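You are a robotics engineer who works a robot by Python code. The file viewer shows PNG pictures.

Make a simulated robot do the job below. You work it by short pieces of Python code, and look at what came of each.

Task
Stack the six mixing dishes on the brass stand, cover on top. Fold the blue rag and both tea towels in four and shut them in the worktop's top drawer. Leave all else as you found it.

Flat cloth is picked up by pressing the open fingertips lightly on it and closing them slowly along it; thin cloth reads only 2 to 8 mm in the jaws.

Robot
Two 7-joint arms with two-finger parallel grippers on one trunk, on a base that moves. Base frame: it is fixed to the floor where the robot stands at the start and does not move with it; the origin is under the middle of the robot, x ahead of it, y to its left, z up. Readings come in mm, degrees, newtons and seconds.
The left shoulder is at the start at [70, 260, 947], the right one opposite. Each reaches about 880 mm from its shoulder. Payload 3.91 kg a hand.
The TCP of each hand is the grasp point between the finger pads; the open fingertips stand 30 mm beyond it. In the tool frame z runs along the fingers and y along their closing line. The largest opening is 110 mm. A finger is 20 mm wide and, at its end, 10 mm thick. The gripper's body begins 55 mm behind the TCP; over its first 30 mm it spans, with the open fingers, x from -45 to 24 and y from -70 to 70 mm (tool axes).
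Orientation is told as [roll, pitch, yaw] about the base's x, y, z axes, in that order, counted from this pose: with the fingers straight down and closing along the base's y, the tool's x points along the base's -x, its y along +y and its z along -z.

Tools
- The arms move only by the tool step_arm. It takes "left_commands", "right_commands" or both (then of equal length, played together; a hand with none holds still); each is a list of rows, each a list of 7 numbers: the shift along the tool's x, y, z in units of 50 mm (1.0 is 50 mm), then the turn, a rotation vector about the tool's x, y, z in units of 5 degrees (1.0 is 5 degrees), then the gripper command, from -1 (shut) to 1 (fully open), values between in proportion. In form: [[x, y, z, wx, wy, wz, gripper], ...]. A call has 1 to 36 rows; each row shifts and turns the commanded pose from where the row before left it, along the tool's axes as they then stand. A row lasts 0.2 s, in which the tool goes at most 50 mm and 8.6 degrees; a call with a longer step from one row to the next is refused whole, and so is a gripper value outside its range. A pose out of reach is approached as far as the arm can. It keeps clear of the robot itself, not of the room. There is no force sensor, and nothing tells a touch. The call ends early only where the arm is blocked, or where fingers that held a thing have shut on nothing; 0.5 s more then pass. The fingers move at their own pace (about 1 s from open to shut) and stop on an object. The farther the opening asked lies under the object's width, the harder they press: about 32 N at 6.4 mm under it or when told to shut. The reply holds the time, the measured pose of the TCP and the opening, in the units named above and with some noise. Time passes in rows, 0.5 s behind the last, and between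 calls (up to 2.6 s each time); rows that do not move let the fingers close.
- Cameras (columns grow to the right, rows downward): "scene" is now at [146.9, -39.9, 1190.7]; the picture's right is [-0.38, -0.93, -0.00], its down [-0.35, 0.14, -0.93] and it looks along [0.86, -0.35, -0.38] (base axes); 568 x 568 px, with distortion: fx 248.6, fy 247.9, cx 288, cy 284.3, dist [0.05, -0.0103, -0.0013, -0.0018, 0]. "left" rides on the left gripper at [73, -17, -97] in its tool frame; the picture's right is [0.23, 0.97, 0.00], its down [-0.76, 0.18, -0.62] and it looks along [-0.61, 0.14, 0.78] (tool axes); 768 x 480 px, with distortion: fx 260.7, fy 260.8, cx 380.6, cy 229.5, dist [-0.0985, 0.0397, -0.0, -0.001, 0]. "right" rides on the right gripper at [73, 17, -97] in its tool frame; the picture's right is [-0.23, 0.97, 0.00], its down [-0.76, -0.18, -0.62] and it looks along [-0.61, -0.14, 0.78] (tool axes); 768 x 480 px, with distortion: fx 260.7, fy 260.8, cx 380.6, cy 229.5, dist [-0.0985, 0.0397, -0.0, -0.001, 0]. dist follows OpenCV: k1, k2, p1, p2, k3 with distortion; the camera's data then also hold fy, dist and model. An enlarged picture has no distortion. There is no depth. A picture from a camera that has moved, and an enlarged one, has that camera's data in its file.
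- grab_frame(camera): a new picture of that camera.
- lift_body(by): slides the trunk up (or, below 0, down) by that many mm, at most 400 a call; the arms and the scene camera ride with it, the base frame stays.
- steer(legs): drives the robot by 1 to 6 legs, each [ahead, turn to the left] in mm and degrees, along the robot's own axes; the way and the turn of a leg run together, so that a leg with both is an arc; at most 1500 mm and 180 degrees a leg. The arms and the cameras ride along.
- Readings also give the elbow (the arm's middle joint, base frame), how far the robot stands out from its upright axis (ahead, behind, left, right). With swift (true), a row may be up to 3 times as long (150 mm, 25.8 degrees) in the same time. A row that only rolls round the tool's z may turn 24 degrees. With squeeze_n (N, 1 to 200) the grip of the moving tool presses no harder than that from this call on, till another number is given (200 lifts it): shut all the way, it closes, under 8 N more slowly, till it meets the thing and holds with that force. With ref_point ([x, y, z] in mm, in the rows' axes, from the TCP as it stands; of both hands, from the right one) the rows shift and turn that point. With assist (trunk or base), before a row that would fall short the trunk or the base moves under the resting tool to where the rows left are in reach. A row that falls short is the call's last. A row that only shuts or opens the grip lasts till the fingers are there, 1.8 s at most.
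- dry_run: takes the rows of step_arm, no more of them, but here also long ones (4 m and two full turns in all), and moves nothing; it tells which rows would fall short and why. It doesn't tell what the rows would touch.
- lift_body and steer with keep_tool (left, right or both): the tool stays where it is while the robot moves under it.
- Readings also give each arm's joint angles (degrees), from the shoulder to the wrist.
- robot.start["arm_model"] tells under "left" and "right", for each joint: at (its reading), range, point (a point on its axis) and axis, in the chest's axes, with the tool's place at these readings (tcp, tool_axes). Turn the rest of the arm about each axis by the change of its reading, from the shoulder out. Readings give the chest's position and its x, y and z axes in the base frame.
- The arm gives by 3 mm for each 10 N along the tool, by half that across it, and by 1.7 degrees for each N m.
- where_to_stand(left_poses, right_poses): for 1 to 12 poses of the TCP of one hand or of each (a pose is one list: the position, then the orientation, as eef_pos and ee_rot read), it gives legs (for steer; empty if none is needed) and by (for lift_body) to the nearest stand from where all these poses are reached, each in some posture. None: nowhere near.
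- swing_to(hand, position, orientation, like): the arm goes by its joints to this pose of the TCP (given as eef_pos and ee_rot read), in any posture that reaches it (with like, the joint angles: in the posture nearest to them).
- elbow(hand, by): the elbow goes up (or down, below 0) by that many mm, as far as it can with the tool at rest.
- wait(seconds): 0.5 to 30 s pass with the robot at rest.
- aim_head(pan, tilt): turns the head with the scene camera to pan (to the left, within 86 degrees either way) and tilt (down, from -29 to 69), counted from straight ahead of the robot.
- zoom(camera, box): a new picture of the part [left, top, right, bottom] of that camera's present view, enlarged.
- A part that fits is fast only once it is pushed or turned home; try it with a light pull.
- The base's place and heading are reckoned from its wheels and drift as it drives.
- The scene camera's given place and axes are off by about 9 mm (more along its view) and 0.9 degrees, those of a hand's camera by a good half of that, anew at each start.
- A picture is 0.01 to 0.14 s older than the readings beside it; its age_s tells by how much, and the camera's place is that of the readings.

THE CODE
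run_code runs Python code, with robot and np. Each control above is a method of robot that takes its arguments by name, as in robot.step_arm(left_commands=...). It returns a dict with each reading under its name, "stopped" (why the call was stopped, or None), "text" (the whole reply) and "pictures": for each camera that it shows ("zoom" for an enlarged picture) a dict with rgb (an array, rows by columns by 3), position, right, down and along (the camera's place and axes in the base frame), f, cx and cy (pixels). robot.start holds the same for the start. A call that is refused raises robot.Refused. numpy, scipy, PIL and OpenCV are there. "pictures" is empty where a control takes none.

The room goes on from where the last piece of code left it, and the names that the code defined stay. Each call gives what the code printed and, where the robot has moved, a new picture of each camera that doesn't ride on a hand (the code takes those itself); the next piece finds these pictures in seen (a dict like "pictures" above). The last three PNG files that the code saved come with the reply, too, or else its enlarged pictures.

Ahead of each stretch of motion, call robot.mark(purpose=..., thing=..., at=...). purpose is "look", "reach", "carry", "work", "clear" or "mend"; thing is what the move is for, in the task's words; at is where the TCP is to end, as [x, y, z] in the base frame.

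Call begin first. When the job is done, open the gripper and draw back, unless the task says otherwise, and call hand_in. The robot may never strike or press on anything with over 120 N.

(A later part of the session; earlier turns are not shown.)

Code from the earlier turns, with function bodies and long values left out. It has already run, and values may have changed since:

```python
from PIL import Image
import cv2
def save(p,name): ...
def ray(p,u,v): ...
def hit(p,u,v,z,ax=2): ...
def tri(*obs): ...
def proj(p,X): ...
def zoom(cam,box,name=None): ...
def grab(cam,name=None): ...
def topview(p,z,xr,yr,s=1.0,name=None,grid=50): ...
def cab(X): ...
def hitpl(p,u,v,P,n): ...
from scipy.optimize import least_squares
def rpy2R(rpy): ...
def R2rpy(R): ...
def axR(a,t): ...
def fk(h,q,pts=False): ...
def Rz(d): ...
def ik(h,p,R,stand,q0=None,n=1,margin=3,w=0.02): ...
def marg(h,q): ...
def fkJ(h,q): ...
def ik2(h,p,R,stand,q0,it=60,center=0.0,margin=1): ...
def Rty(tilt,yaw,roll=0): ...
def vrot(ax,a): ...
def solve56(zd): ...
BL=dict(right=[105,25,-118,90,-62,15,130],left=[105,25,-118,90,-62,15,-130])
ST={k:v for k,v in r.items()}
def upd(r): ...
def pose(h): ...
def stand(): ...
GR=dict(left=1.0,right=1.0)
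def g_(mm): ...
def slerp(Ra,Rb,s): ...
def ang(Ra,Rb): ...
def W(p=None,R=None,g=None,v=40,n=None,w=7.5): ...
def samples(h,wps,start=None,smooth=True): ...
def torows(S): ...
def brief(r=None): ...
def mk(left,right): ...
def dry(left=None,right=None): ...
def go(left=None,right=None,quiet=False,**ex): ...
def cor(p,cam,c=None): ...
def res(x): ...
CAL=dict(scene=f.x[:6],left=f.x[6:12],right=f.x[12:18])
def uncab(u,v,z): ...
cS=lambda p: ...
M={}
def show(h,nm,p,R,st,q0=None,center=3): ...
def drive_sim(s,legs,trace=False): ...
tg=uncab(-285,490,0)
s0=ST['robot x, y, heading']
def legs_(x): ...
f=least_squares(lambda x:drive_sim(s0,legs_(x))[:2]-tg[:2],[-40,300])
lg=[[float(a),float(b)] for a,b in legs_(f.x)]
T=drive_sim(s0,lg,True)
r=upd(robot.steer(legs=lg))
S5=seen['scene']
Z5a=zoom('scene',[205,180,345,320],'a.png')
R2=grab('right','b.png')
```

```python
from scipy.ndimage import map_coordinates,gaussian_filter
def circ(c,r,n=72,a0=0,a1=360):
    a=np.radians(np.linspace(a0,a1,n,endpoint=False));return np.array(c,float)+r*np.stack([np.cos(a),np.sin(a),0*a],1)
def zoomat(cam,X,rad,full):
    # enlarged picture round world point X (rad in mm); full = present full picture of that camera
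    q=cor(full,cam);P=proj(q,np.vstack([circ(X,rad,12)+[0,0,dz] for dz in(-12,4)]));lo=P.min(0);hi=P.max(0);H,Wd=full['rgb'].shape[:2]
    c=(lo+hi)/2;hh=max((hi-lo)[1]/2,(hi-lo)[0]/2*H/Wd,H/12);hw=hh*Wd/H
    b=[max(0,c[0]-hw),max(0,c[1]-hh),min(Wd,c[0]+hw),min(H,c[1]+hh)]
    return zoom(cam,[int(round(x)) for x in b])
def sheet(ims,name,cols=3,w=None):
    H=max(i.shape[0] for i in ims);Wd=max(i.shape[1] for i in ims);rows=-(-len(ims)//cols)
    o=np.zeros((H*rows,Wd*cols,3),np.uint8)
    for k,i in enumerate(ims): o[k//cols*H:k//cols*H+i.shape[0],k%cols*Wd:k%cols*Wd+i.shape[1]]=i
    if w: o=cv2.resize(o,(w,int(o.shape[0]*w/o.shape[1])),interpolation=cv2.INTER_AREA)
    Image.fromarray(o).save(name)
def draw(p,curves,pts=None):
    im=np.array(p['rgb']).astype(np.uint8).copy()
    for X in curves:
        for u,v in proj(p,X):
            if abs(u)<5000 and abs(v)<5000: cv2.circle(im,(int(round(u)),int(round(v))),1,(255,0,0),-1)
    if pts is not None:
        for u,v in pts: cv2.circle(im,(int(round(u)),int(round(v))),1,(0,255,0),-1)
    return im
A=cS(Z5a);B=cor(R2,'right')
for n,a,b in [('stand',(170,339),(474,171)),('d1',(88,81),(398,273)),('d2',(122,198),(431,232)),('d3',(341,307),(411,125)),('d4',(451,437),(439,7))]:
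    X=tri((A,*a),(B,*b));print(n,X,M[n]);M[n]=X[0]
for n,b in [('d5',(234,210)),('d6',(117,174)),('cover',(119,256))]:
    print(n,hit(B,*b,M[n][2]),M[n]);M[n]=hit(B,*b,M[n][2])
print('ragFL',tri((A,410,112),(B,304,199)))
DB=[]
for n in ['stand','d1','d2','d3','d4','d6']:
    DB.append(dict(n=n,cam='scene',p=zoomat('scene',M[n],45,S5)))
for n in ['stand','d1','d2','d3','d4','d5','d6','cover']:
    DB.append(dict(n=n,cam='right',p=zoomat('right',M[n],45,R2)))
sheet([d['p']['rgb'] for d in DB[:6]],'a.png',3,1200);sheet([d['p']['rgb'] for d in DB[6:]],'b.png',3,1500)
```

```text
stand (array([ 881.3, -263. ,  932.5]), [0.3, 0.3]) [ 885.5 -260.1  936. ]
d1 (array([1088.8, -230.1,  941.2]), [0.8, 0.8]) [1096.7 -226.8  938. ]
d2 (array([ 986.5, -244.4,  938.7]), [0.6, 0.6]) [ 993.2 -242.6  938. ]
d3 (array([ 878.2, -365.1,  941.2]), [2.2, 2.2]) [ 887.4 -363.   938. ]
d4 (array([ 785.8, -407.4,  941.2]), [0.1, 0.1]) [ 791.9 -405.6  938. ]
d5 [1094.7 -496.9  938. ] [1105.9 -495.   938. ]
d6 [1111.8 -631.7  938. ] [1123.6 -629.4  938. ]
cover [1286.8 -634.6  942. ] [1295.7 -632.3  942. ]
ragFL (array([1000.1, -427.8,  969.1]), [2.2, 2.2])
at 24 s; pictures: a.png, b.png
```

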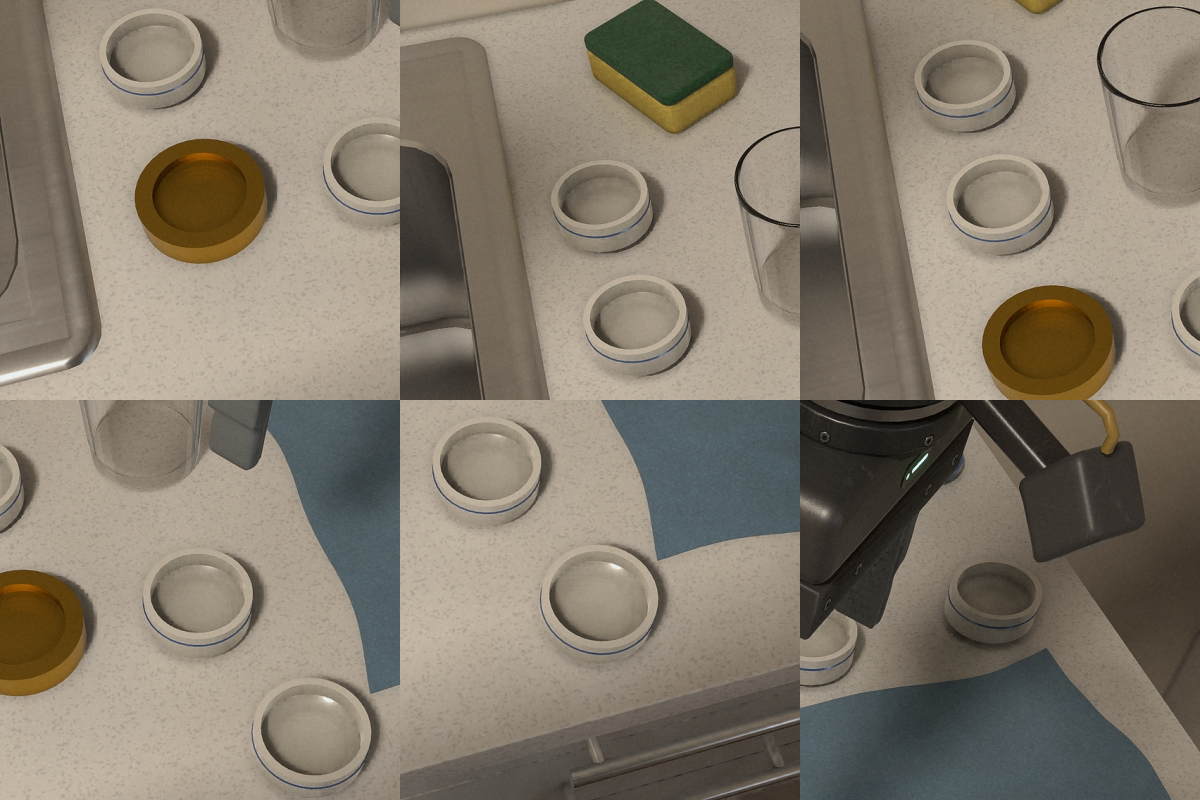

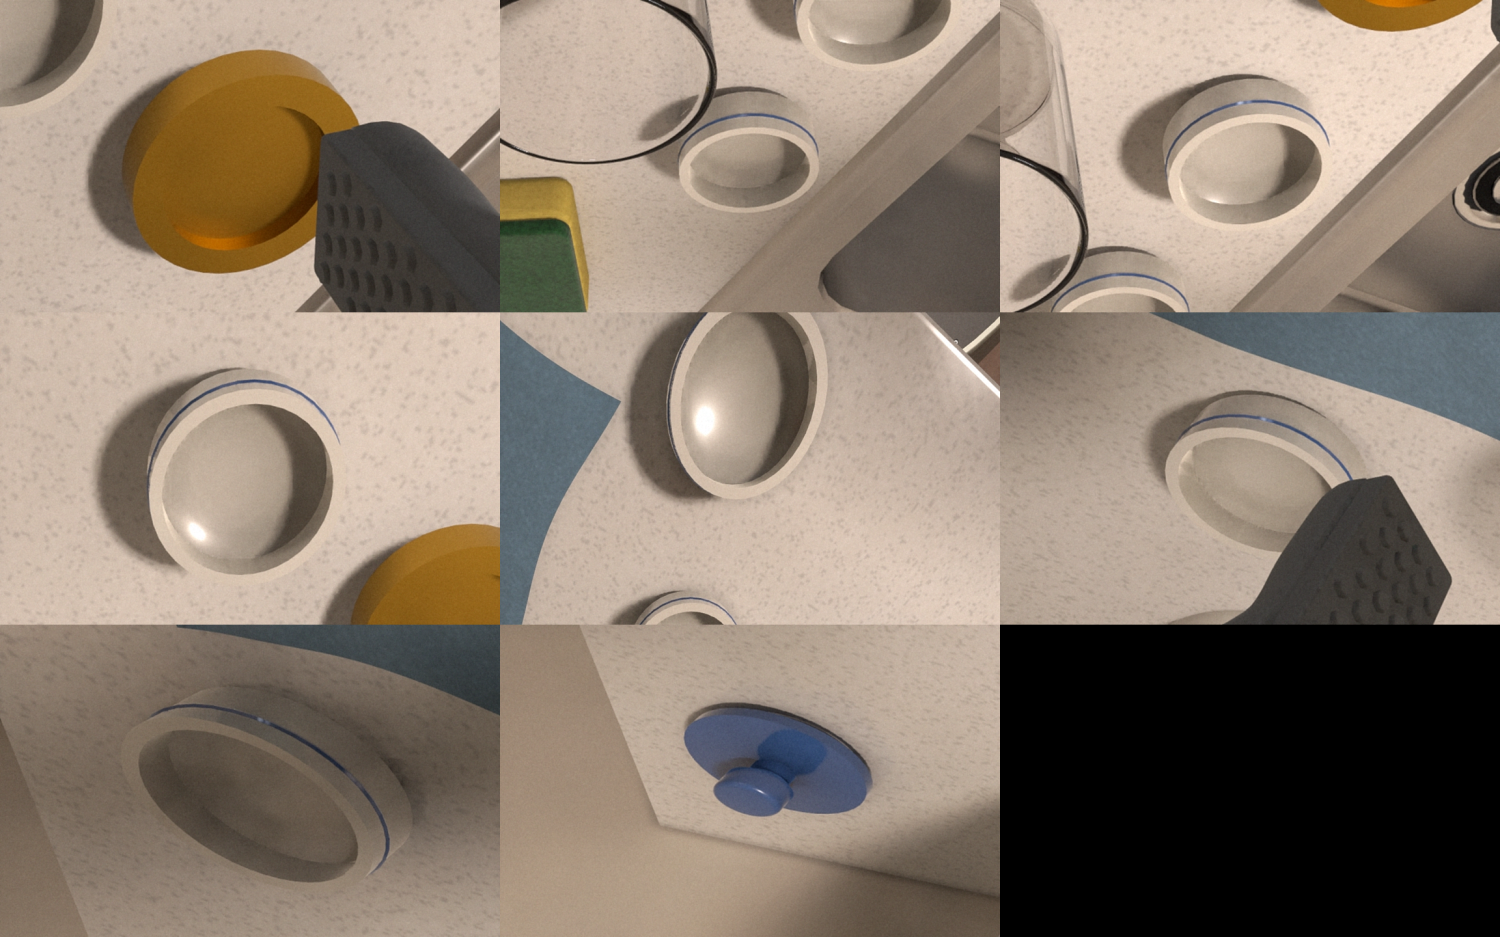

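```python
def hits(p,uv,z):
    uv=np.array(uv,float);assert p.get('dist') is None
    d=np.outer((uv[:,0]-p['cx'])/p['f'],p['right'])+np.outer((uv[:,1]-p['cy'])/p['f'],p['down'])+p['along']
    return p['position']+d*((z-p['position'][2])/d[:,2])[:,None]
def fproj(p,X):
    c=X-p['position'];w=c@p['along'];return np.stack([p['f']*(c@p['right'])/w+p['cx'],p['f']*(c@p['down'])/w+p['cy']],-1)
def fitring(p,cam,c,radii,signs,srch=6,dr=1.5,kind='gray'):
    q=cor(p,cam);im=np.asarray(p['rgb']).astype(float)
    g=np.log(gaussian_filter(im.mean(2),1.0)+10)
    a=np.radians(np.arange(0,360,4));E=np.stack([np.cos(a),np.sin(a),0*a],1)
    def samp(X):
        uv=fproj(q,X);return map_coordinates(g,[uv[...,1],uv[...,0]],order=1,cval=np.nan)
    def grad(cc,r): return np.nan_to_num(samp(cc+(r+.35)*E)-samp(cc+(r-.35)*E))
    def sc(cc,rr):
        s=0
        for r,sg in zip(rr,signs):
            d=grad(cc,r);d=np.abs(d) if sg==0 else d*sg;s+=np.clip(d,-.02,.08).sum()
        return s
    c=np.array(c,float);rr=list(radii)
    for it,(rng,stp) in enumerate([(srch,.75),(1,.25),(.5,.125)]):
        o=np.arange(-rng,rng+1e-6,stp);best=max(((sc(c+[dx,dy,0],rr),dx,dy) for dx in o for dy in o));c=c+[best[1],best[2],0]
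        for k in range(len(rr)):
            o=np.arange(-dr,dr+1e-6,.1) if it==0 else np.arange(-.4,.41,.1)
            rr[k]+=max((sc(c,rr[:k]+[rr[k]+d]+rr[k+1:]),d) for d in o)[1]
    pts=[]
    for r,sg in zip(rr,signs):
        o=np.arange(-.8,.81,.05);Gm=np.array([grad(c,r+d) for d in o]);Gm=np.abs(Gm) if sg==0 else Gm*sg
        i=Gm.argmax(0);ok=(Gm.max(0)>.035)&(i>1)&(i<len(o)-2)
        pts.append(fproj(q,c+(r+o[i])[:,None]*E)[ok])
    return c,rr,pts
ims=[]
for d in DB:
    n=d['n']
    if n=='cover': continue
    c0=M[n].copy();c0[2]=933 if n=='stand' else 940
    c,rr,pts=fitring(d['p'],d['cam'],c0,(25.5,36) if n=='stand' else (25.5,30),(0,0) if n=='stand' else (1,-1))
    d['pts']=pts;print(n,d['cam'],c,np.array(rr),[len(x) for x in pts])
    ims.append(cv2.resize(draw(cor(d['p'],d['cam']),[],np.vstack(pts)),None,fx=.7,fy=.7,interpolation=cv2.INTER_AREA))
sheet(ims[:6],'a.png',3);sheet(ims[6:],'b.png',3)
```

```text
stand scene [ 882.4 -262.6  933. ] [26.7 36.1] [89, 82]
d1 scene [1090.1 -229.4  940. ] [26.5 30.8] [90, 86]
d2 scene [ 986.6 -244.   940. ] [26.5 30.6] [84, 86]
d3 scene [ 880.5 -364.1  940. ] [26.5 30.7] [86, 63]
d4 scene [ 784.4 -406.8  940. ] [25.9 31.5] [48, 76]
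d6 scene [1113.6 -628.7  940. ] [26.7 31. ] [90, 42]
stand right [ 883.5 -260.1  933. ] [25.6 35.9] [45, 45]
d1 right [1091.6 -227.4  940. ] [26.  30.5] [46, 43]
d2 right [ 986.8 -242.8  940. ] [26.  30.6] [46, 43]
d3 right [ 879.  -365.1  940. ] [25.8 30.9] [62, 51]
d4 right [ 785.1 -408.8  940. ] [25.6 29.9] [79, 37]
d5 right [1097.  -496.2  940. ] [25.7 30. ] [37, 46]
d6 right [1113.1 -630.1  940. ] [26. 30.] [55, 26]
at 24 s; pictures: a.png, b.png
```

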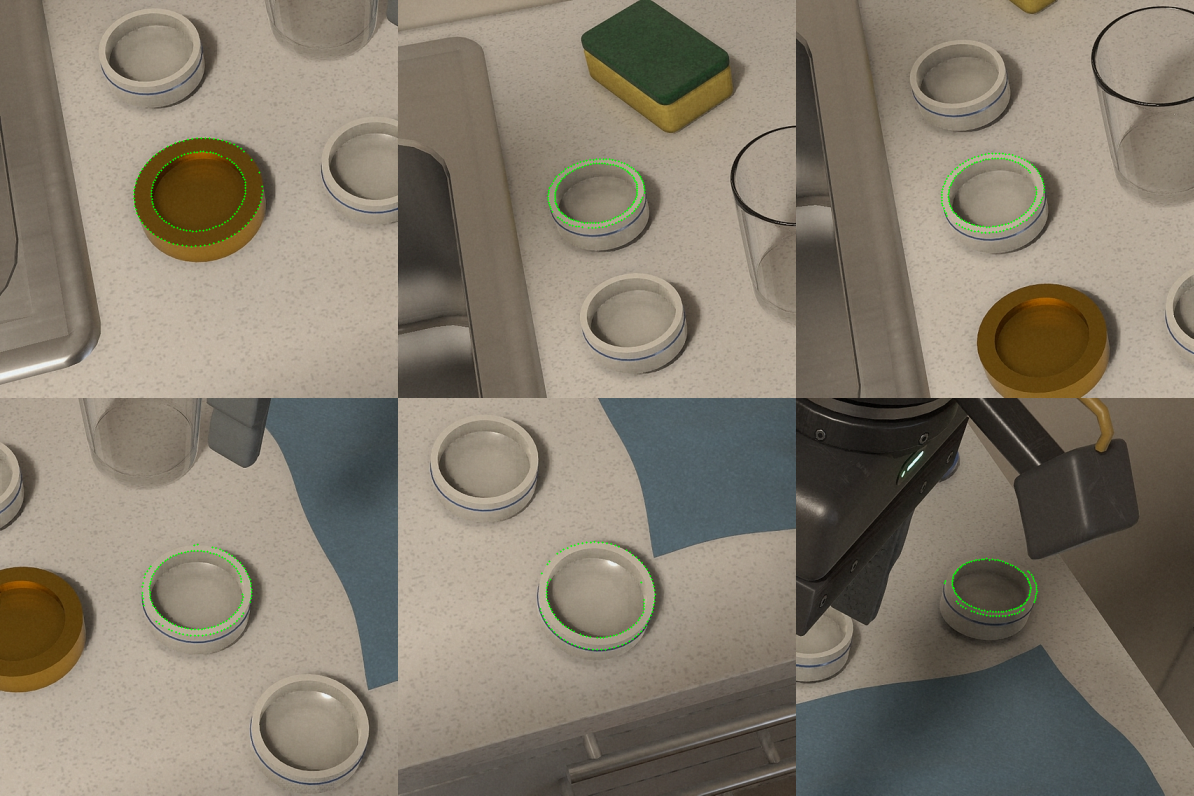

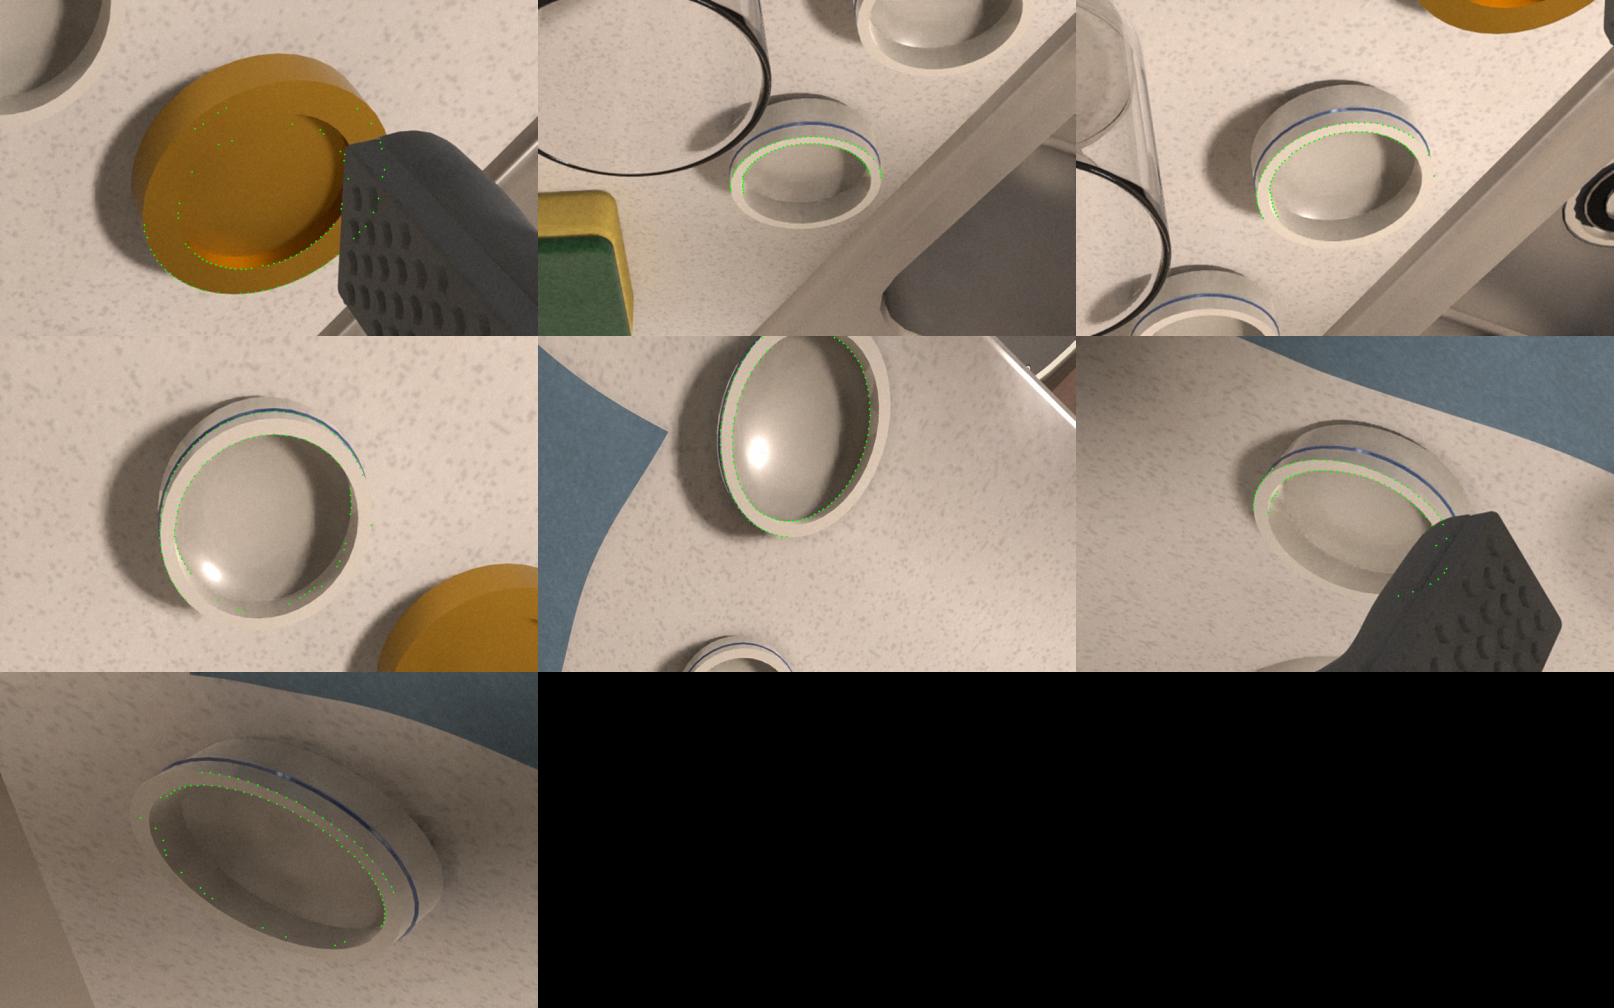

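```python
for d in DB: d['view']=d['cam']+'0'
robot.mark(purpose='reach',thing='first mixing dish',at=[880,-364,953])
w=[W((880,-364,1015),Rty(0,55),g_(84),v=25)]
dry(right=w);go(right=w)
R3=grab('right','a.png');S6=grab('scene')
new=[dict(n=n,cam='right',view='right1',p=zoomat('right',M[n],42,R3)) for n in ['stand','d1','d2','d3','d5']]
Zf=zoom('scene',[270,180,340,270],'c.png')
sheet([d['p']['rgb'] for d in new],'b.png',3,1500)
```

```text
dry 6 every row is in reach
t25.7 stop=None chest[427.6, -290.8, 1247.4] base[425.6, -293.5, 6.4]
  left [819.5, -7.0, 1129.4] [0.1, 0.1, 141.2] gap 110.0 q[136.9, 32.8, -125.4, 128.5, -60.6, 25.8, -44.7] elb[688.0, 184.0, 1478.0]
  right [880.2, -363.6, 1015.2] [0.1, 0.1, 55.0] gap 84.0 q[113.6, 15.4, -116.8, 118.9, -61.7, 10.8, 141.9] elb[878.0, -578.0, 1384.0]
at 26 s; pictures: scene, a.png, c.png, b.png
```

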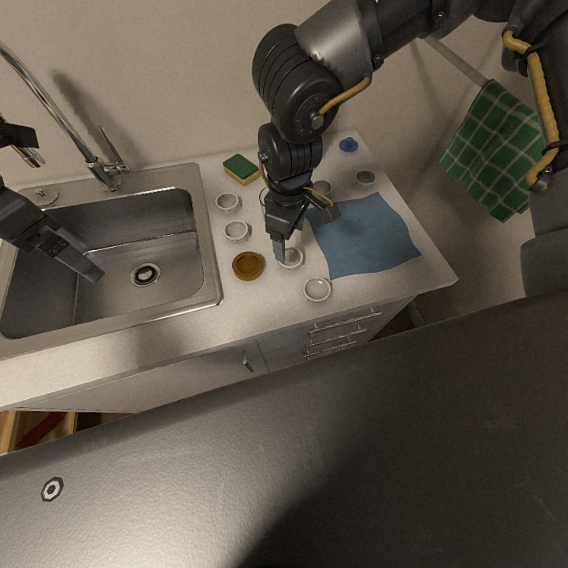

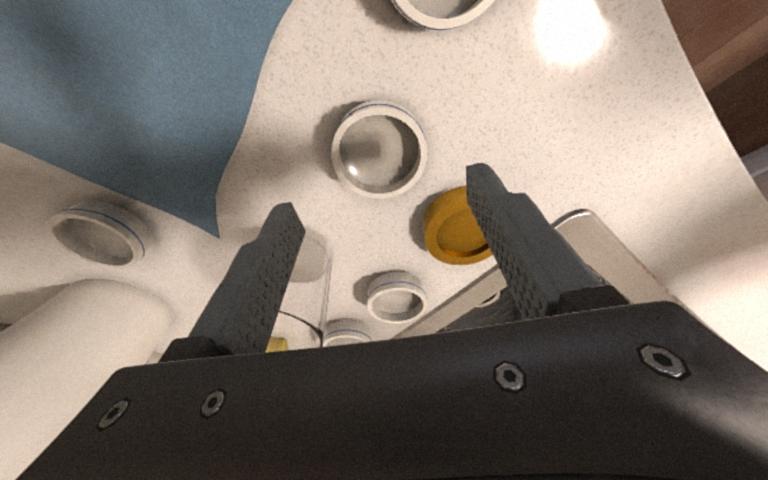

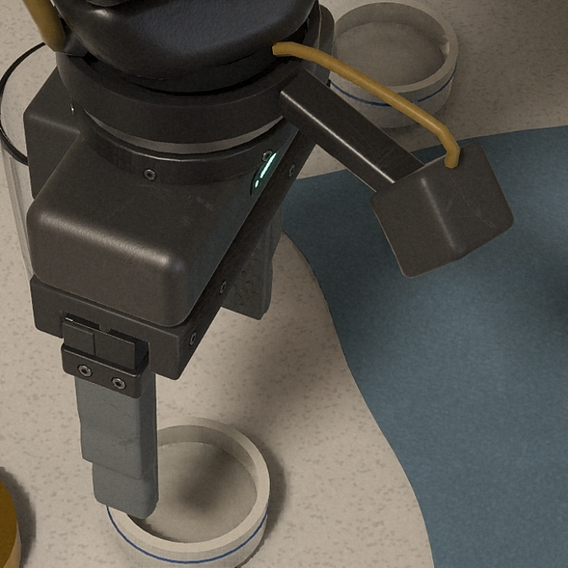

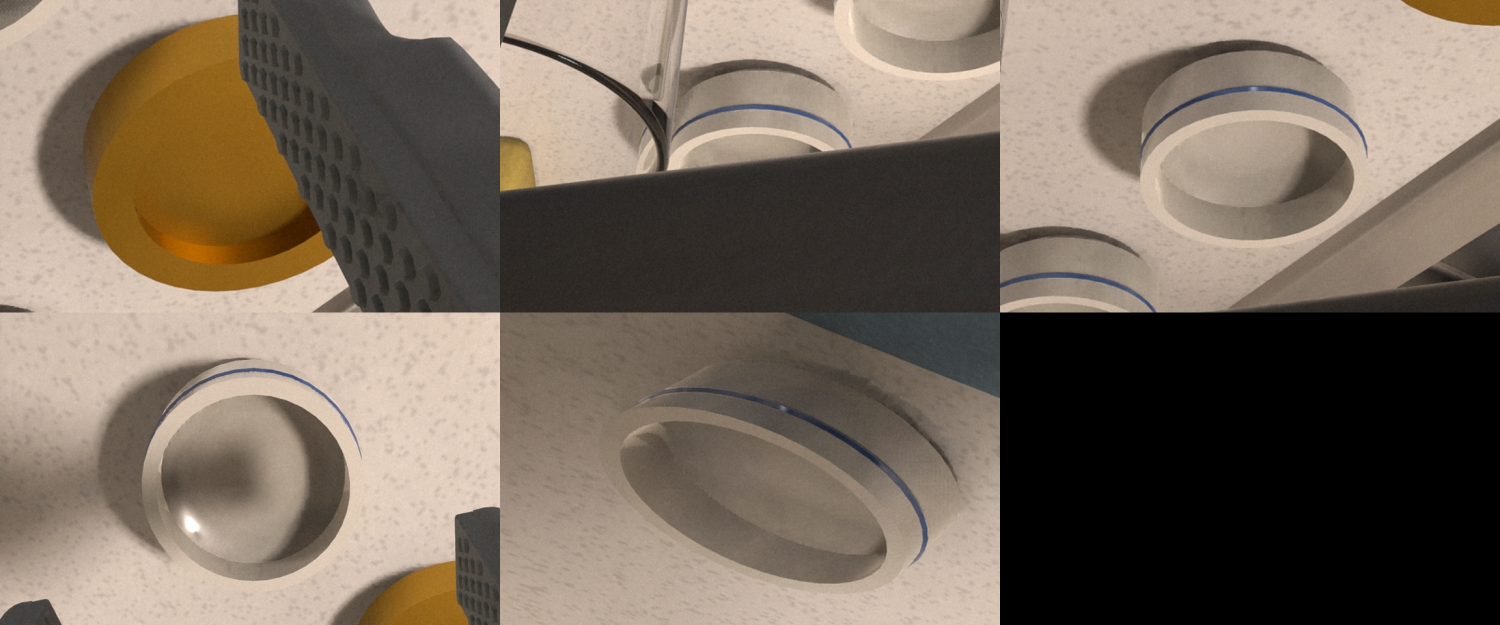

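```python
from scipy.optimize import minimize
def fitell(p,cam,c,r0,sg=1,srch=5,dr=1.5,chan=None,thr=.03,mask=True):
    q=cor(p,cam);im=np.asarray(p['rgb']).astype(float)
    g0=im.mean(2) if chan is None else im[...,chan]
    g=np.log(gaussian_filter(g0,1.0)+10)
    if mask:
        dark=cv2.dilate(((gaussian_filter(im[...,0],1.5)<72)&(gaussian_filter(im[...,0]-im[...,2],1.5)<14)).astype(np.uint8),np.ones((9,9)))
        g[dark>0]=np.nan
    a=np.radians(np.arange(0,360,4));E=np.stack([np.cos(a),np.sin(a),0*a],1);c=np.array(c,float)
    def samp(X):
        uv=fproj(q,X);return map_coordinates(g,[uv[...,1],uv[...,0]],order=1,cval=np.nan)
    def P(x,d=0): return c+[x[0],x[1],0]+(x[2]+d+x[3]*np.cos(2*a)+x[4]*np.sin(2*a))[:,None]*E
    def grad(x,d=0,w=.35):
        v=np.nan_to_num(samp(P(x,d+w))-samp(P(x,d-w)));return np.abs(v) if sg==0 else v*sg
    sc=lambda x,w=.35:np.clip(grad(x,0,w),-.03,.1).sum()
    o=np.arange(-srch,srch+1e-6,.7)
    cand=sorted(((sc([dx,dy,r,0,0],.7),dx,dy,r) for dx in o for dy in o for r in np.arange(r0-dr,r0+dr+.01,.5)),reverse=True)[:4]
    best=None
    for _,dx,dy,r in cand:
        x=np.array([dx,dy,r,0,0.])
        for w in(.6,.3):
            x=minimize(lambda x:-sc(x,w)+.3*(x[3]**2+x[4]**2),x,method='Nelder-Mead',options=dict(initial_simplex=np.vstack([x,x+.4*np.eye(5)]),xatol=.02,fatol=.005)).x
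        if best is None or sc(x,.3)>best[0]: best=(sc(x,.3),x)
    x=best[1];o=np.arange(-.5,.51,.04);Gm=np.array([grad(x,d,.25) for d in o]);i=Gm.argmax(0);ok=(Gm.max(0)>thr)&(i>1)&(i<len(o)-2)
    return c+[x[0],x[1],0],x[2:],fproj(q,P(x,o[i]))[ok]
DB+= [d for d in new if d['n']!='d1']
def fitDB(D,name):
    ims=[]
    for d in D:
        n=d['n']
        if n=='cover': continue
        c0=M[n].copy();c0[2]=933 if n=='stand' else 940
        if n=='stand':
            c,x,pi=fitell(d['p'],d['cam'],c0,36,1,chan=2);d['pts']=[np.zeros((0,2)),pi]
            if d['cam']=='scene': d['pts'][0]=fitell(d['p'],d['cam'],c,26.5,0,srch=.7,dr=.5)[2]
        else:
            c,x,pi=fitell(d['p'],d['cam'],c0,26,1);d['pts']=[pi,np.zeros((0,2))]
        print(n,d['view'],c,x,len(pi))
        ims.append(cv2.resize(draw(cor(d['p'],d['cam']),[],np.vstack(d['pts'])),None,fx=.55,fy=.55,interpolation=cv2.INTER_AREA))
    sheet(ims,name,4)
fitDB(DB,'a.png')
Zfa=zoom('right',[440,140,560,215],'b.png');Zfb=zoom('right',[230,185,350,260],'c.png')
p,R=pose('right')
for Zx,s in((Zfa,1),(Zfb,-1)):
    print(proj(cor(Zx,'right',np.zeros(6)),[p+R@[x,s*y,30] for x,y in[(10,42),(-10,42),(10,52)]]))
```

```text
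stand scene0 [ 882.8 -262.4  933. ] [36.7  0.  -0. ] 49
d1 scene0 [1090.1 -229.4  940. ] [26.5  0.1 -0.1] 90
d2 scene0 [ 986.6 -244.3  940. ] [26.4  0.2  0. ] 83
d3 scene0 [ 880.4 -364.   940. ] [26.7  0.1 -0.2] 67
d4 scene0 [ 785.5 -407.2  940. ] [26.7  0.1 -0.3] 63
d6 scene0 [1113.8 -628.8  940. ] [26.8  0.1 -0.1] 85
stand right0 [ 881.8 -260.5  933. ] [37.1 -0.1  0.1] 56
d1 right0 [1092.6 -226.2  940. ] [27.2  0.   0.2] 70
d2 right0 [ 987.5 -241.6  940. ] [26.9 -0.1  0.4] 72
d3 right0 [ 879.8 -363.6  940. ] [26.8 -0.2  0.4] 71
d4 right0 [ 785.1 -409.2  940. ] [25.5  0.1  0.4] 77
d5 right0 [1098.5 -495.8  940. ] [26.7  0.5 -0.2] 63
d6 right0 [1114.6 -630.6  940. ] [27.1  0.2 -0.1] 85
stand right1 [ 881.6 -260.9  933. ] [36.7  0.   0.3] 50
d2 right1 [ 987.3 -240.9  940. ] [27.1 -0.1  0.4] 68
d3 right1 [ 879.  -363.5  940. ] [26.9  0.   0.5] 78
d5 right1 [1098.7 -495.3  940. ] [27.2  0.3 -0.1] 85
[[ 93.  146.2]
 [103.8 342.5]
 [211.6 121.1]]
[[482.2  52.2]
 [564.6 224.9]
 [380.5  73.8]]
at 26 s; pictures: a.png, b.png, c.png
```

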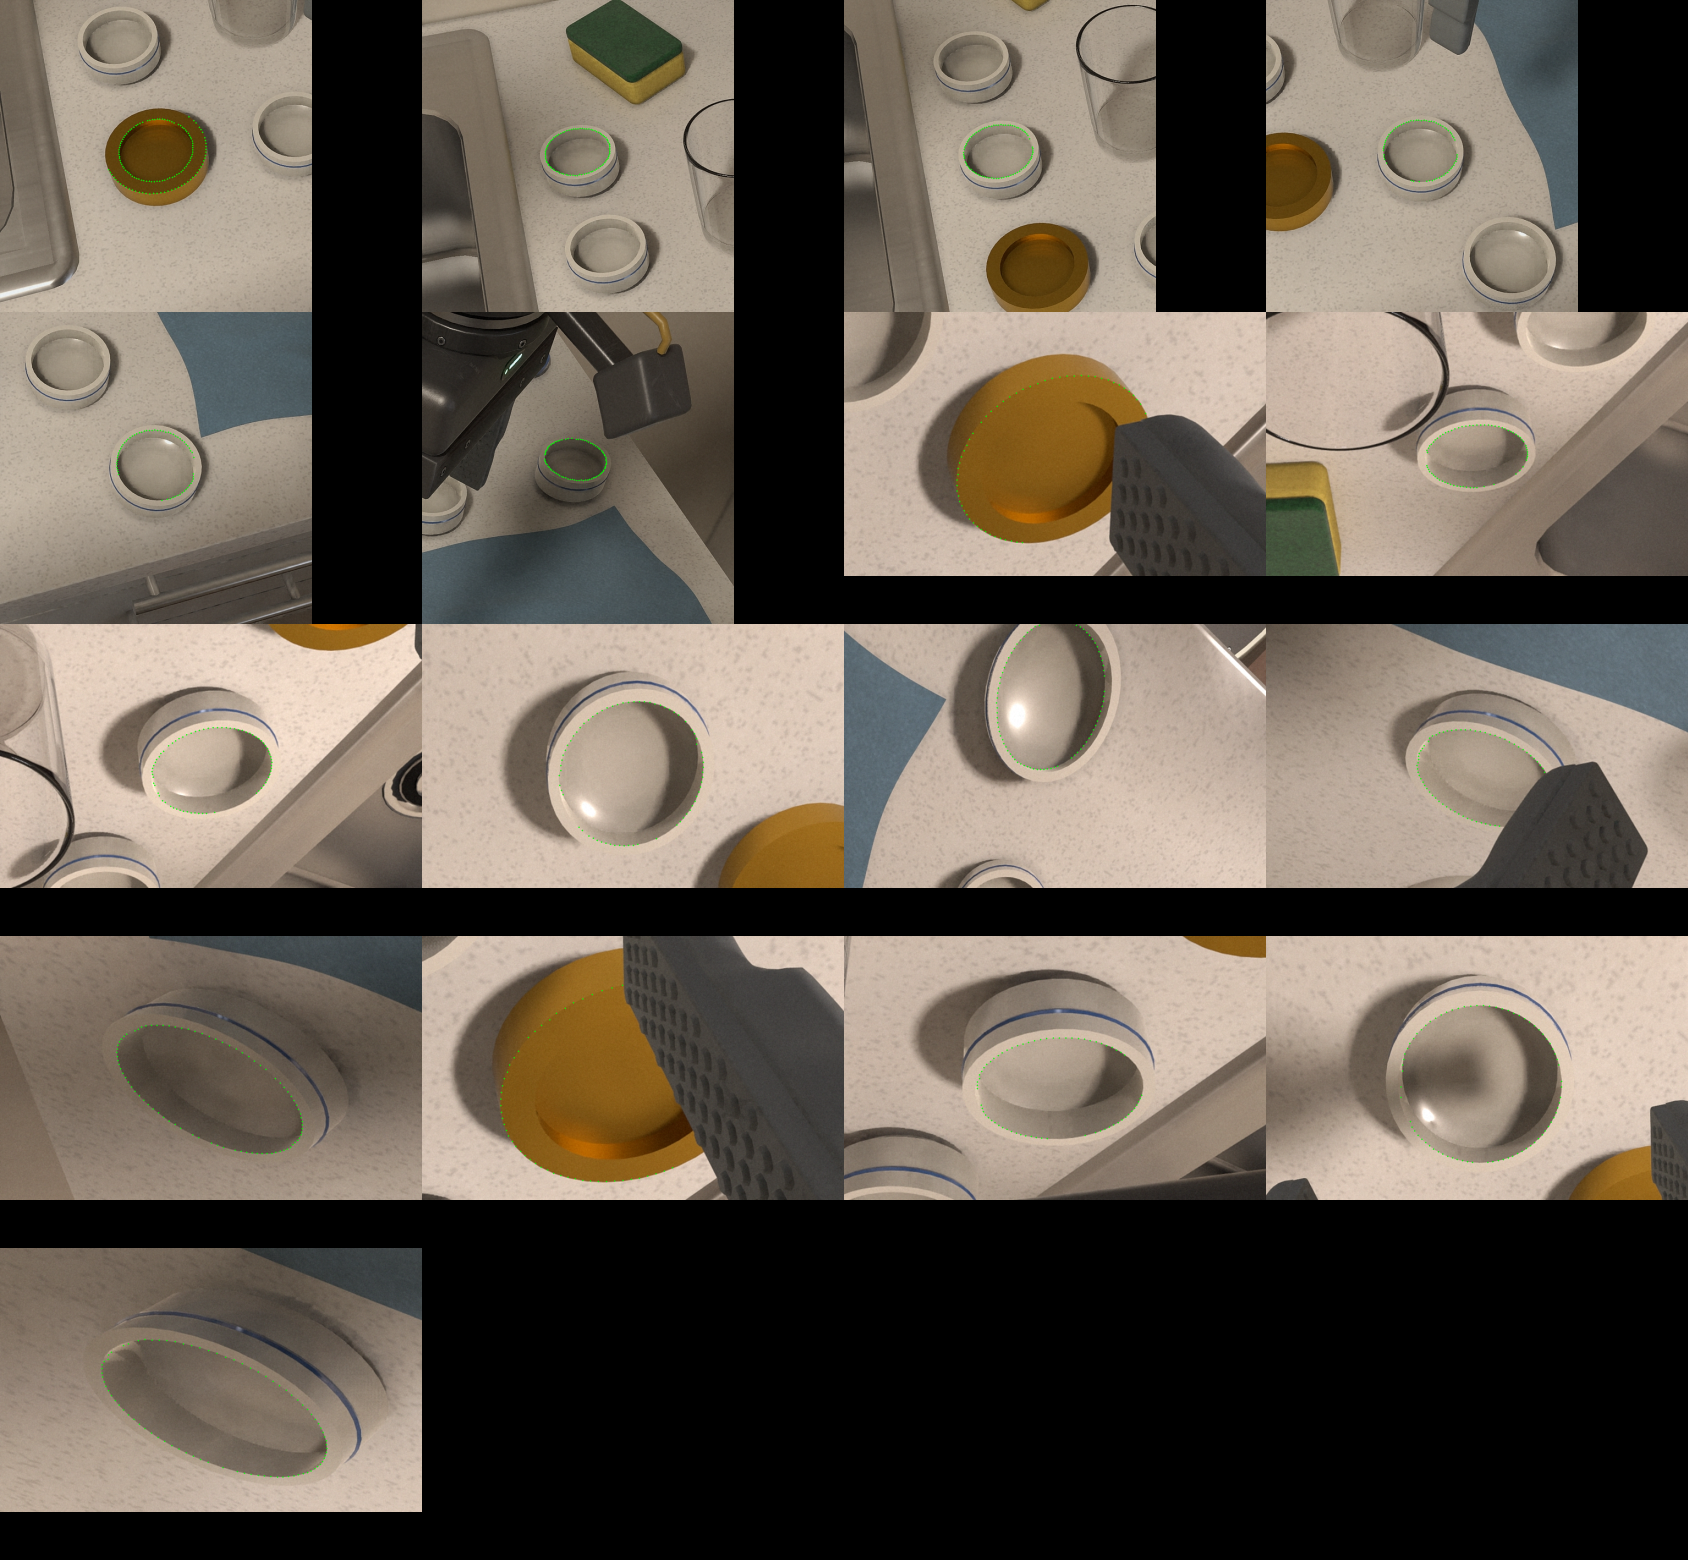

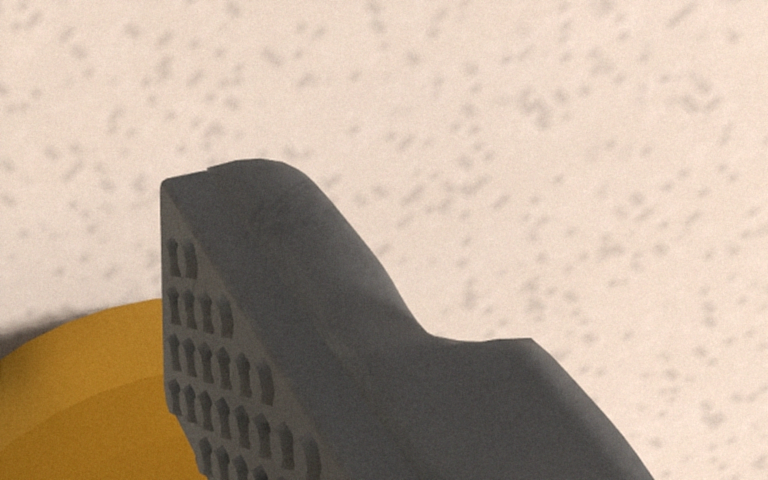

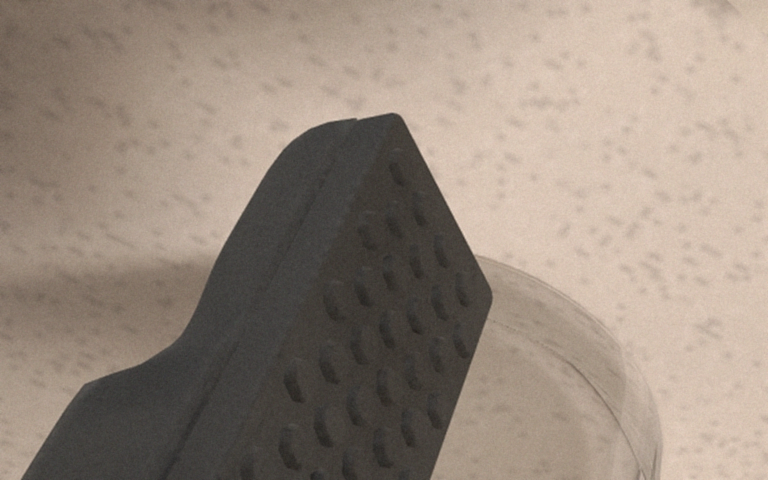

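```python
p,R=pose('right')
FO=[('right',Zfa,p+R@[10,42,30],(160,179)),('right',Zfa,p+R@[-10,42,30],(165,412)),('right',Zfb,p+R@[10,-42,30],(399,110)),('right',Zfb,p+R@[-10,-42,30],(494,299))]
for d in DB:
    if d['n']=='d4' and d['cam']=='right': d['pts']=[np.zeros((0,2))]*2
PAR=dict(zd=940.,zs=933.,ri=26.7,rs=36.7)
def BA(verbose=True):
    global CAL
    ns=[n for n in dict.fromkeys(d['n'] for d in DB) if n!='cover'];vs=list(dict.fromkeys(d['view'] for d in DB))
    def un(x): return dict(scene=x[:6],right=x[6:12]),x[12:16],dict(zip(ns,x[16:16+2*len(ns)].reshape(-1,2))),dict(zip(vs,x[16+2*len(ns):].reshape(-1,6)))
    def res(x):
        cs,(zd,zs,ri,rs_),XY,VV=un(x);o=[]
        for d in DB:
            if d['n']=='cover':continue
            q=cor(d['p'],d['cam'],cs[d['cam']]+VV[d['view']]);st_=d['n']=='stand'
            for pts,r in zip(d['pts'],(ri,rs_)):
                if len(pts): o.append((np.linalg.norm(hits(q,pts,zs if st_ else zd)[:,:2]-XY[d['n']],axis=1)-r)/.4)
        for cam,pz,X,uv in FO: o.append((fproj(cor(pz,cam,cs[cam]),X)-uv)/7)
        o.append((x[:6]-CAL0['scene'])/[4,4,6,.2,.2,.2]);o.append((x[6:12]-CAL0['right'])/[3,3,5,.2,.2,.2])
        for v in vs: o.append(VV[v]/[.4,.4,.4,.08,.08,.08])
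        return np.concatenate(o)
    x0=np.r_[CAL['scene'],CAL['right'],[PAR[k] for k in('zd','zs','ri','rs')],np.ravel([M[n][:2] for n in ns]),np.zeros(6*len(vs))]
    f=least_squares(res,x0,loss='soft_l1');cs,pp,XY,VV=un(f.x);CAL.update(cs);PAR.update(zip(('zd','zs','ri','rs'),pp))
    for n in ns: M[n]=np.r_[XY[n],pp[1] if n=='stand' else pp[0]]
    if verbose:
        with np.printoptions(precision=2):
            print(cs,pp,'rms',np.sqrt(np.mean(f.fun**2)));print({n:M[n] for n in ns});print(VV)
            print([fproj(cor(pz,cam),X)-uv for cam,pz,X,uv in FO])
            C=np.linalg.inv(f.jac.T@f.jac);print('sd',np.sqrt(np.diag(C))[:20])
CAL0={k:v.copy() for k,v in CAL.items()}
BA()
# heights of the walls: bottom edges
q=cor(DB[0]['p'],'scene');q2=cor([d for d in DB if d['view']=='right1' and d['n']=='d2'][0]['p'],'right')
save(q,'a.png');save(q2,'b.png')
for z_ in (910,912,914,916,918,920): 
    print(z_,fproj(q,circ([*M['stand'][:2],z_],PAR['rs']))[:,1].max(),fproj(q2,circ([*M['d2'][:2],z_],PAR['ri']+4.3))[:,1].min())
```

```text
{'scene': array([ 6.26, -0.15,  0.89,  0.19,  0.45,  1.14]), 'right': array([-0.14, -6.96, 19.46,  0.26,  0.41, -0.01])} [933.89 926.95  26.65  36.54] rms 0.37518594497491004
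{'stand': array([ 881.07, -262.15,  926.95]), 'd1': array([1089.13, -228.56,  933.89]), 'd2': array([ 985.48, -243.43,  933.89]), 'd3': array([ 879.15, -364.18,  933.89]), 'd4': array([ 784.04, -407.77,  933.89]), 'd6': array([1111.49, -628.35,  933.89]), 'd5': array([1095.62, -494.47,  933.89])}
{'scene0': array([ 0.02,  0.02,  0.01, -0.02, -0.02,  0.  ]), 'right0': array([ 0.05, -0.29,  0.03, -0.01,  0.04,  0.  ]), 'right1': array([-0.08,  0.32, -0.06,  0.04, -0.02,  0.02])}
[array([-1.7 , -1.02]), array([ -1.49, -10.77]), array([-0.34,  1.56]), array([4.92, 5.34])]
sd [1.24 0.99 2.14 0.09 0.11 0.14 0.39 0.4  0.87 0.08 0.11 0.12 1.38 1.41 0.13 0.19 0.73 1.03 1.54 1.34]
910 373.322548905023 60.428151376896295
912 370.8752504108997 68.90559892659667
914 368.4132491860359 77.48496765780621
916 365.93641233597964 86.16810672675518
918 363.4446053598372 94.95691029417378
920 360.9376921259266 103.8533189028152
at 26 s; pictures: a.png, b.png
```

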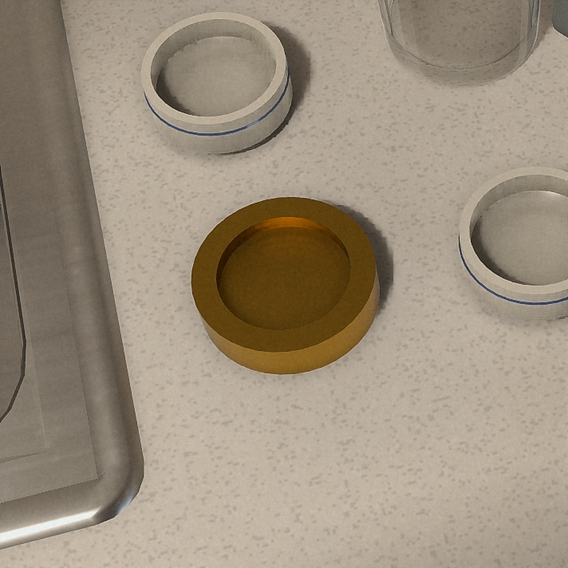

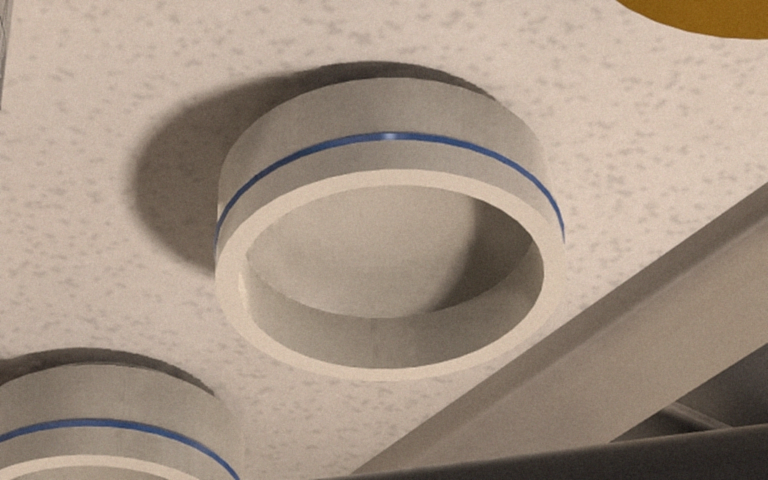

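```python
ZT=910
go(right=[W((*M['d3'][:2],960),v=22),W((*M['d3'][:2],949),v=8),W(g=-1,n=1)],squeeze_n=15)
R4=grab('right','a.png')
def inhand(full,h='right'):
    p,R=pose(h);c0=np.r_[(p+R@[0,0,GZ])[:2],p[2]+GTOP]
    z_=zoomat(h,c0,40,full);c,x,pts=fitell(z_,h,c0,PAR['ri'],1,srch=4,dr=.5)
    return z_,c,x,pts
GZ=15;GTOP=PAR['zd']-ST['right_eef_pos'][2]
z_,c,x,pts=inhand(R4);print(c,x,c-pose('right')[0]);Image.fromarray(draw(cor(z_,'right'),[],pts)).save('b.png')
```

```text
t29.0 stop=None chest[427.6, -290.5, 1247.0] base[425.6, -293.5, 6.4]
  left [819.5, -6.7, 1129.3] [0.2, 0.1, 141.2] gap 110.0 q[137.0, 32.8, -125.4, 128.4, -60.6, 25.9, -44.7] elb[687.0, 184.0, 1477.0]
  right [879.2, -363.5, 948.7] [0.0, 0.0, 55.0] gap 60.8 q[105.9, 13.7, -121.0, 116.5, -59.2, 2.4, 140.3] elb[894.0, -566.0, 1334.0]
[ 879.1 -363.5  933.9] [26.4 -0.1  0.4] [ -0.1   0.  -14.8]
at 29 s; pictures: scene, a.png, b.png
```

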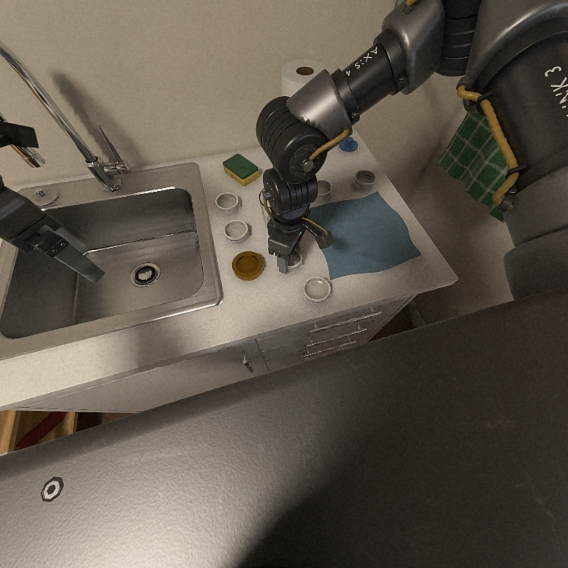

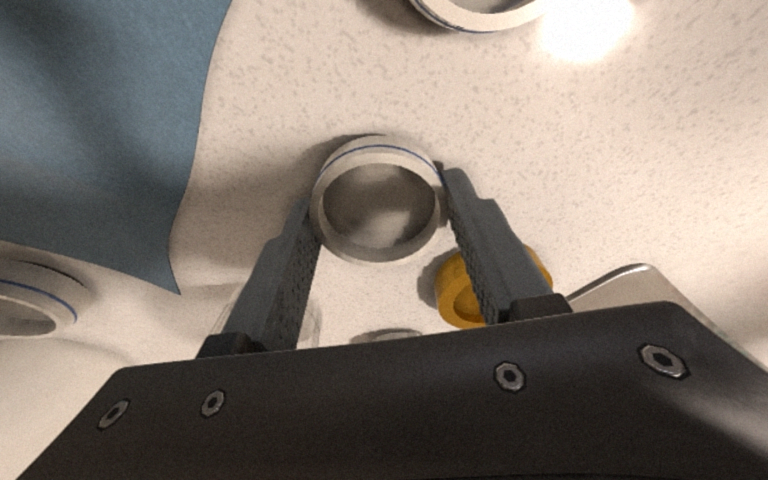

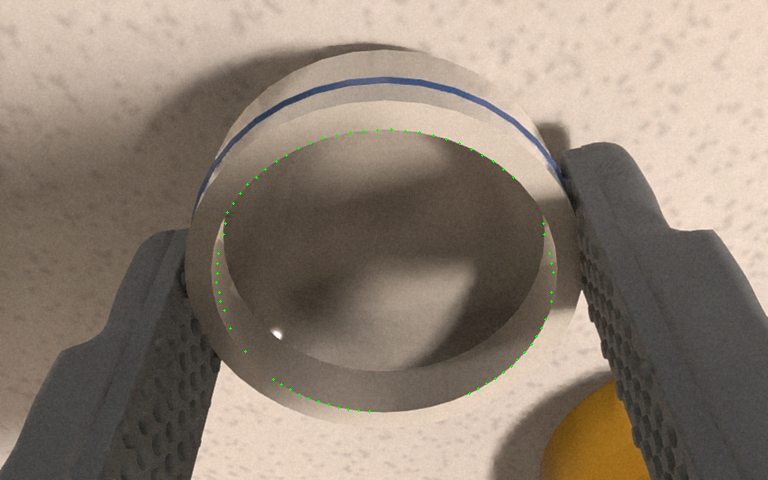

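```python
def curve(pts,v=30,ease=True,r=25):
    # rounded polyline, resampled with gentle start and end; returns points after the start and their arc fractions
    pts=[np.array(p,float) for p in pts];D=[pts[0]];
    for a,b,c in zip(pts[:-2],pts[1:-1],pts[2:]):
        la,lc=np.linalg.norm(b-a),np.linalg.norm(c-b);ra=min(r,la/2);rc=min(r,lc/2)
        s=b+(a-b)/la*ra;e=b+(c-b)/lc*rc
        for t in np.linspace(0,1,9): D.append((1-t)**2*s+2*t*(1-t)*b+t*t*e)
    D.append(pts[-1]);D=np.array(D);L=np.r_[0,np.cumsum(np.linalg.norm(np.diff(D,axis=0),axis=1))]
    return D,L
def flow(h,keys,v=32,r=25,w=7.0,nmin=1,start=None,ramp=2):
    # keys: list of (p,R or None,g or None); one flowing path through them
    p0,R0=start if start is not None else pose(h);ps=[p0]+[np.array(k[0],float) for k in keys];Rs=[R0];gs=[GR[h]]
    for k in keys:
        Rs.append(k[1] if len(k)>1 and k[1] is not None else Rs[-1]);gs.append(k[2] if len(k)>2 and k[2] is not None else gs[-1])
    D,L=curve(ps,r=r);seg=np.r_[0,np.cumsum([np.linalg.norm(b-a) for a,b in zip(ps[:-1],ps[1:])])];seg=seg/seg[-1]*L[-1]
    cost=np.r_[0,np.cumsum([max((seg[i+1]-seg[i])/v,ang(Rs[i],Rs[i+1])/w) for i in range(len(keys))])]
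    n=max(nmin,int(np.ceil(cost[-1]+ramp)))
    while True:
        wt=np.minimum(1,np.minimum(np.arange(1,n+1),np.arange(n,0,-1))/(ramp+1.));
        if cost[-1]/wt.sum()<=1.0001: break
        n+=1
    cs=np.cumsum(wt)/wt.sum()*cost[-1];S=[(p0,R0,GR[h])]
    for c in cs:
        i=min(np.searchsorted(cost,c-1e-9)-1,len(keys)-1);i=max(i,0);t=(c-cost[i])/(cost[i+1]-cost[i]);s=seg[i]+t*(seg[i+1]-seg[i])
        S.append((np.array([np.interp(s,L,D[:,k]) for k in range(3)]),slerp(Rs[i],Rs[i+1],t),gs[i+1]))
    return S
R55=Rty(0,55);SX=M['stand'][:2].copy()
robot.mark(purpose='carry',thing='first mixing dish to the brass stand',at=[*SX,962])
p,R=pose('right')
go(right=flow('right',[((*p[:2],985),),((*SX,985),R55),((*SX,971),)],r=14))
R5=grab('right');S7=grab('scene')
za=zoomat('right',[*SX,935],48,R5);zb=zoomat('scene',[*SX,935],45,S7)
q=cor(za,'right');p,R=pose('right')
Image.fromarray(draw(q,[circ([*SX,927],PAR['rs']),circ([*SX,910],PAR['rs']),circ(p+[0,0,GTOP],PAR['ri'])])).save('a.png')
Image.fromarray(draw(cor(zb,'scene'),[circ([*SX,927],PAR['rs']),circ(p+[0,0,GTOP],PAR['ri'])])).save('b.png')
```

```text
t30.9 stop=None chest[427.9, -290.9, 1246.8] base[425.6, -293.5, 6.4]
  left [819.8, -7.1, 1129.3] [0.2, 0.1, 141.2] gap 110.0 q[137.0, 32.8, -125.4, 128.4, -60.6, 25.9, -44.7] elb[687.0, 184.0, 1477.0]
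  right [881.3, -263.1, 971.0] [-0.2, -0.1, 55.0] gap 60.8 q[106.9, 0.0, -116.2, 104.4, -60.8, 10.0, 144.2] elb[886.0, -475.0, 1344.0]
at 31 s; pictures: scene, a.png, b.png
```

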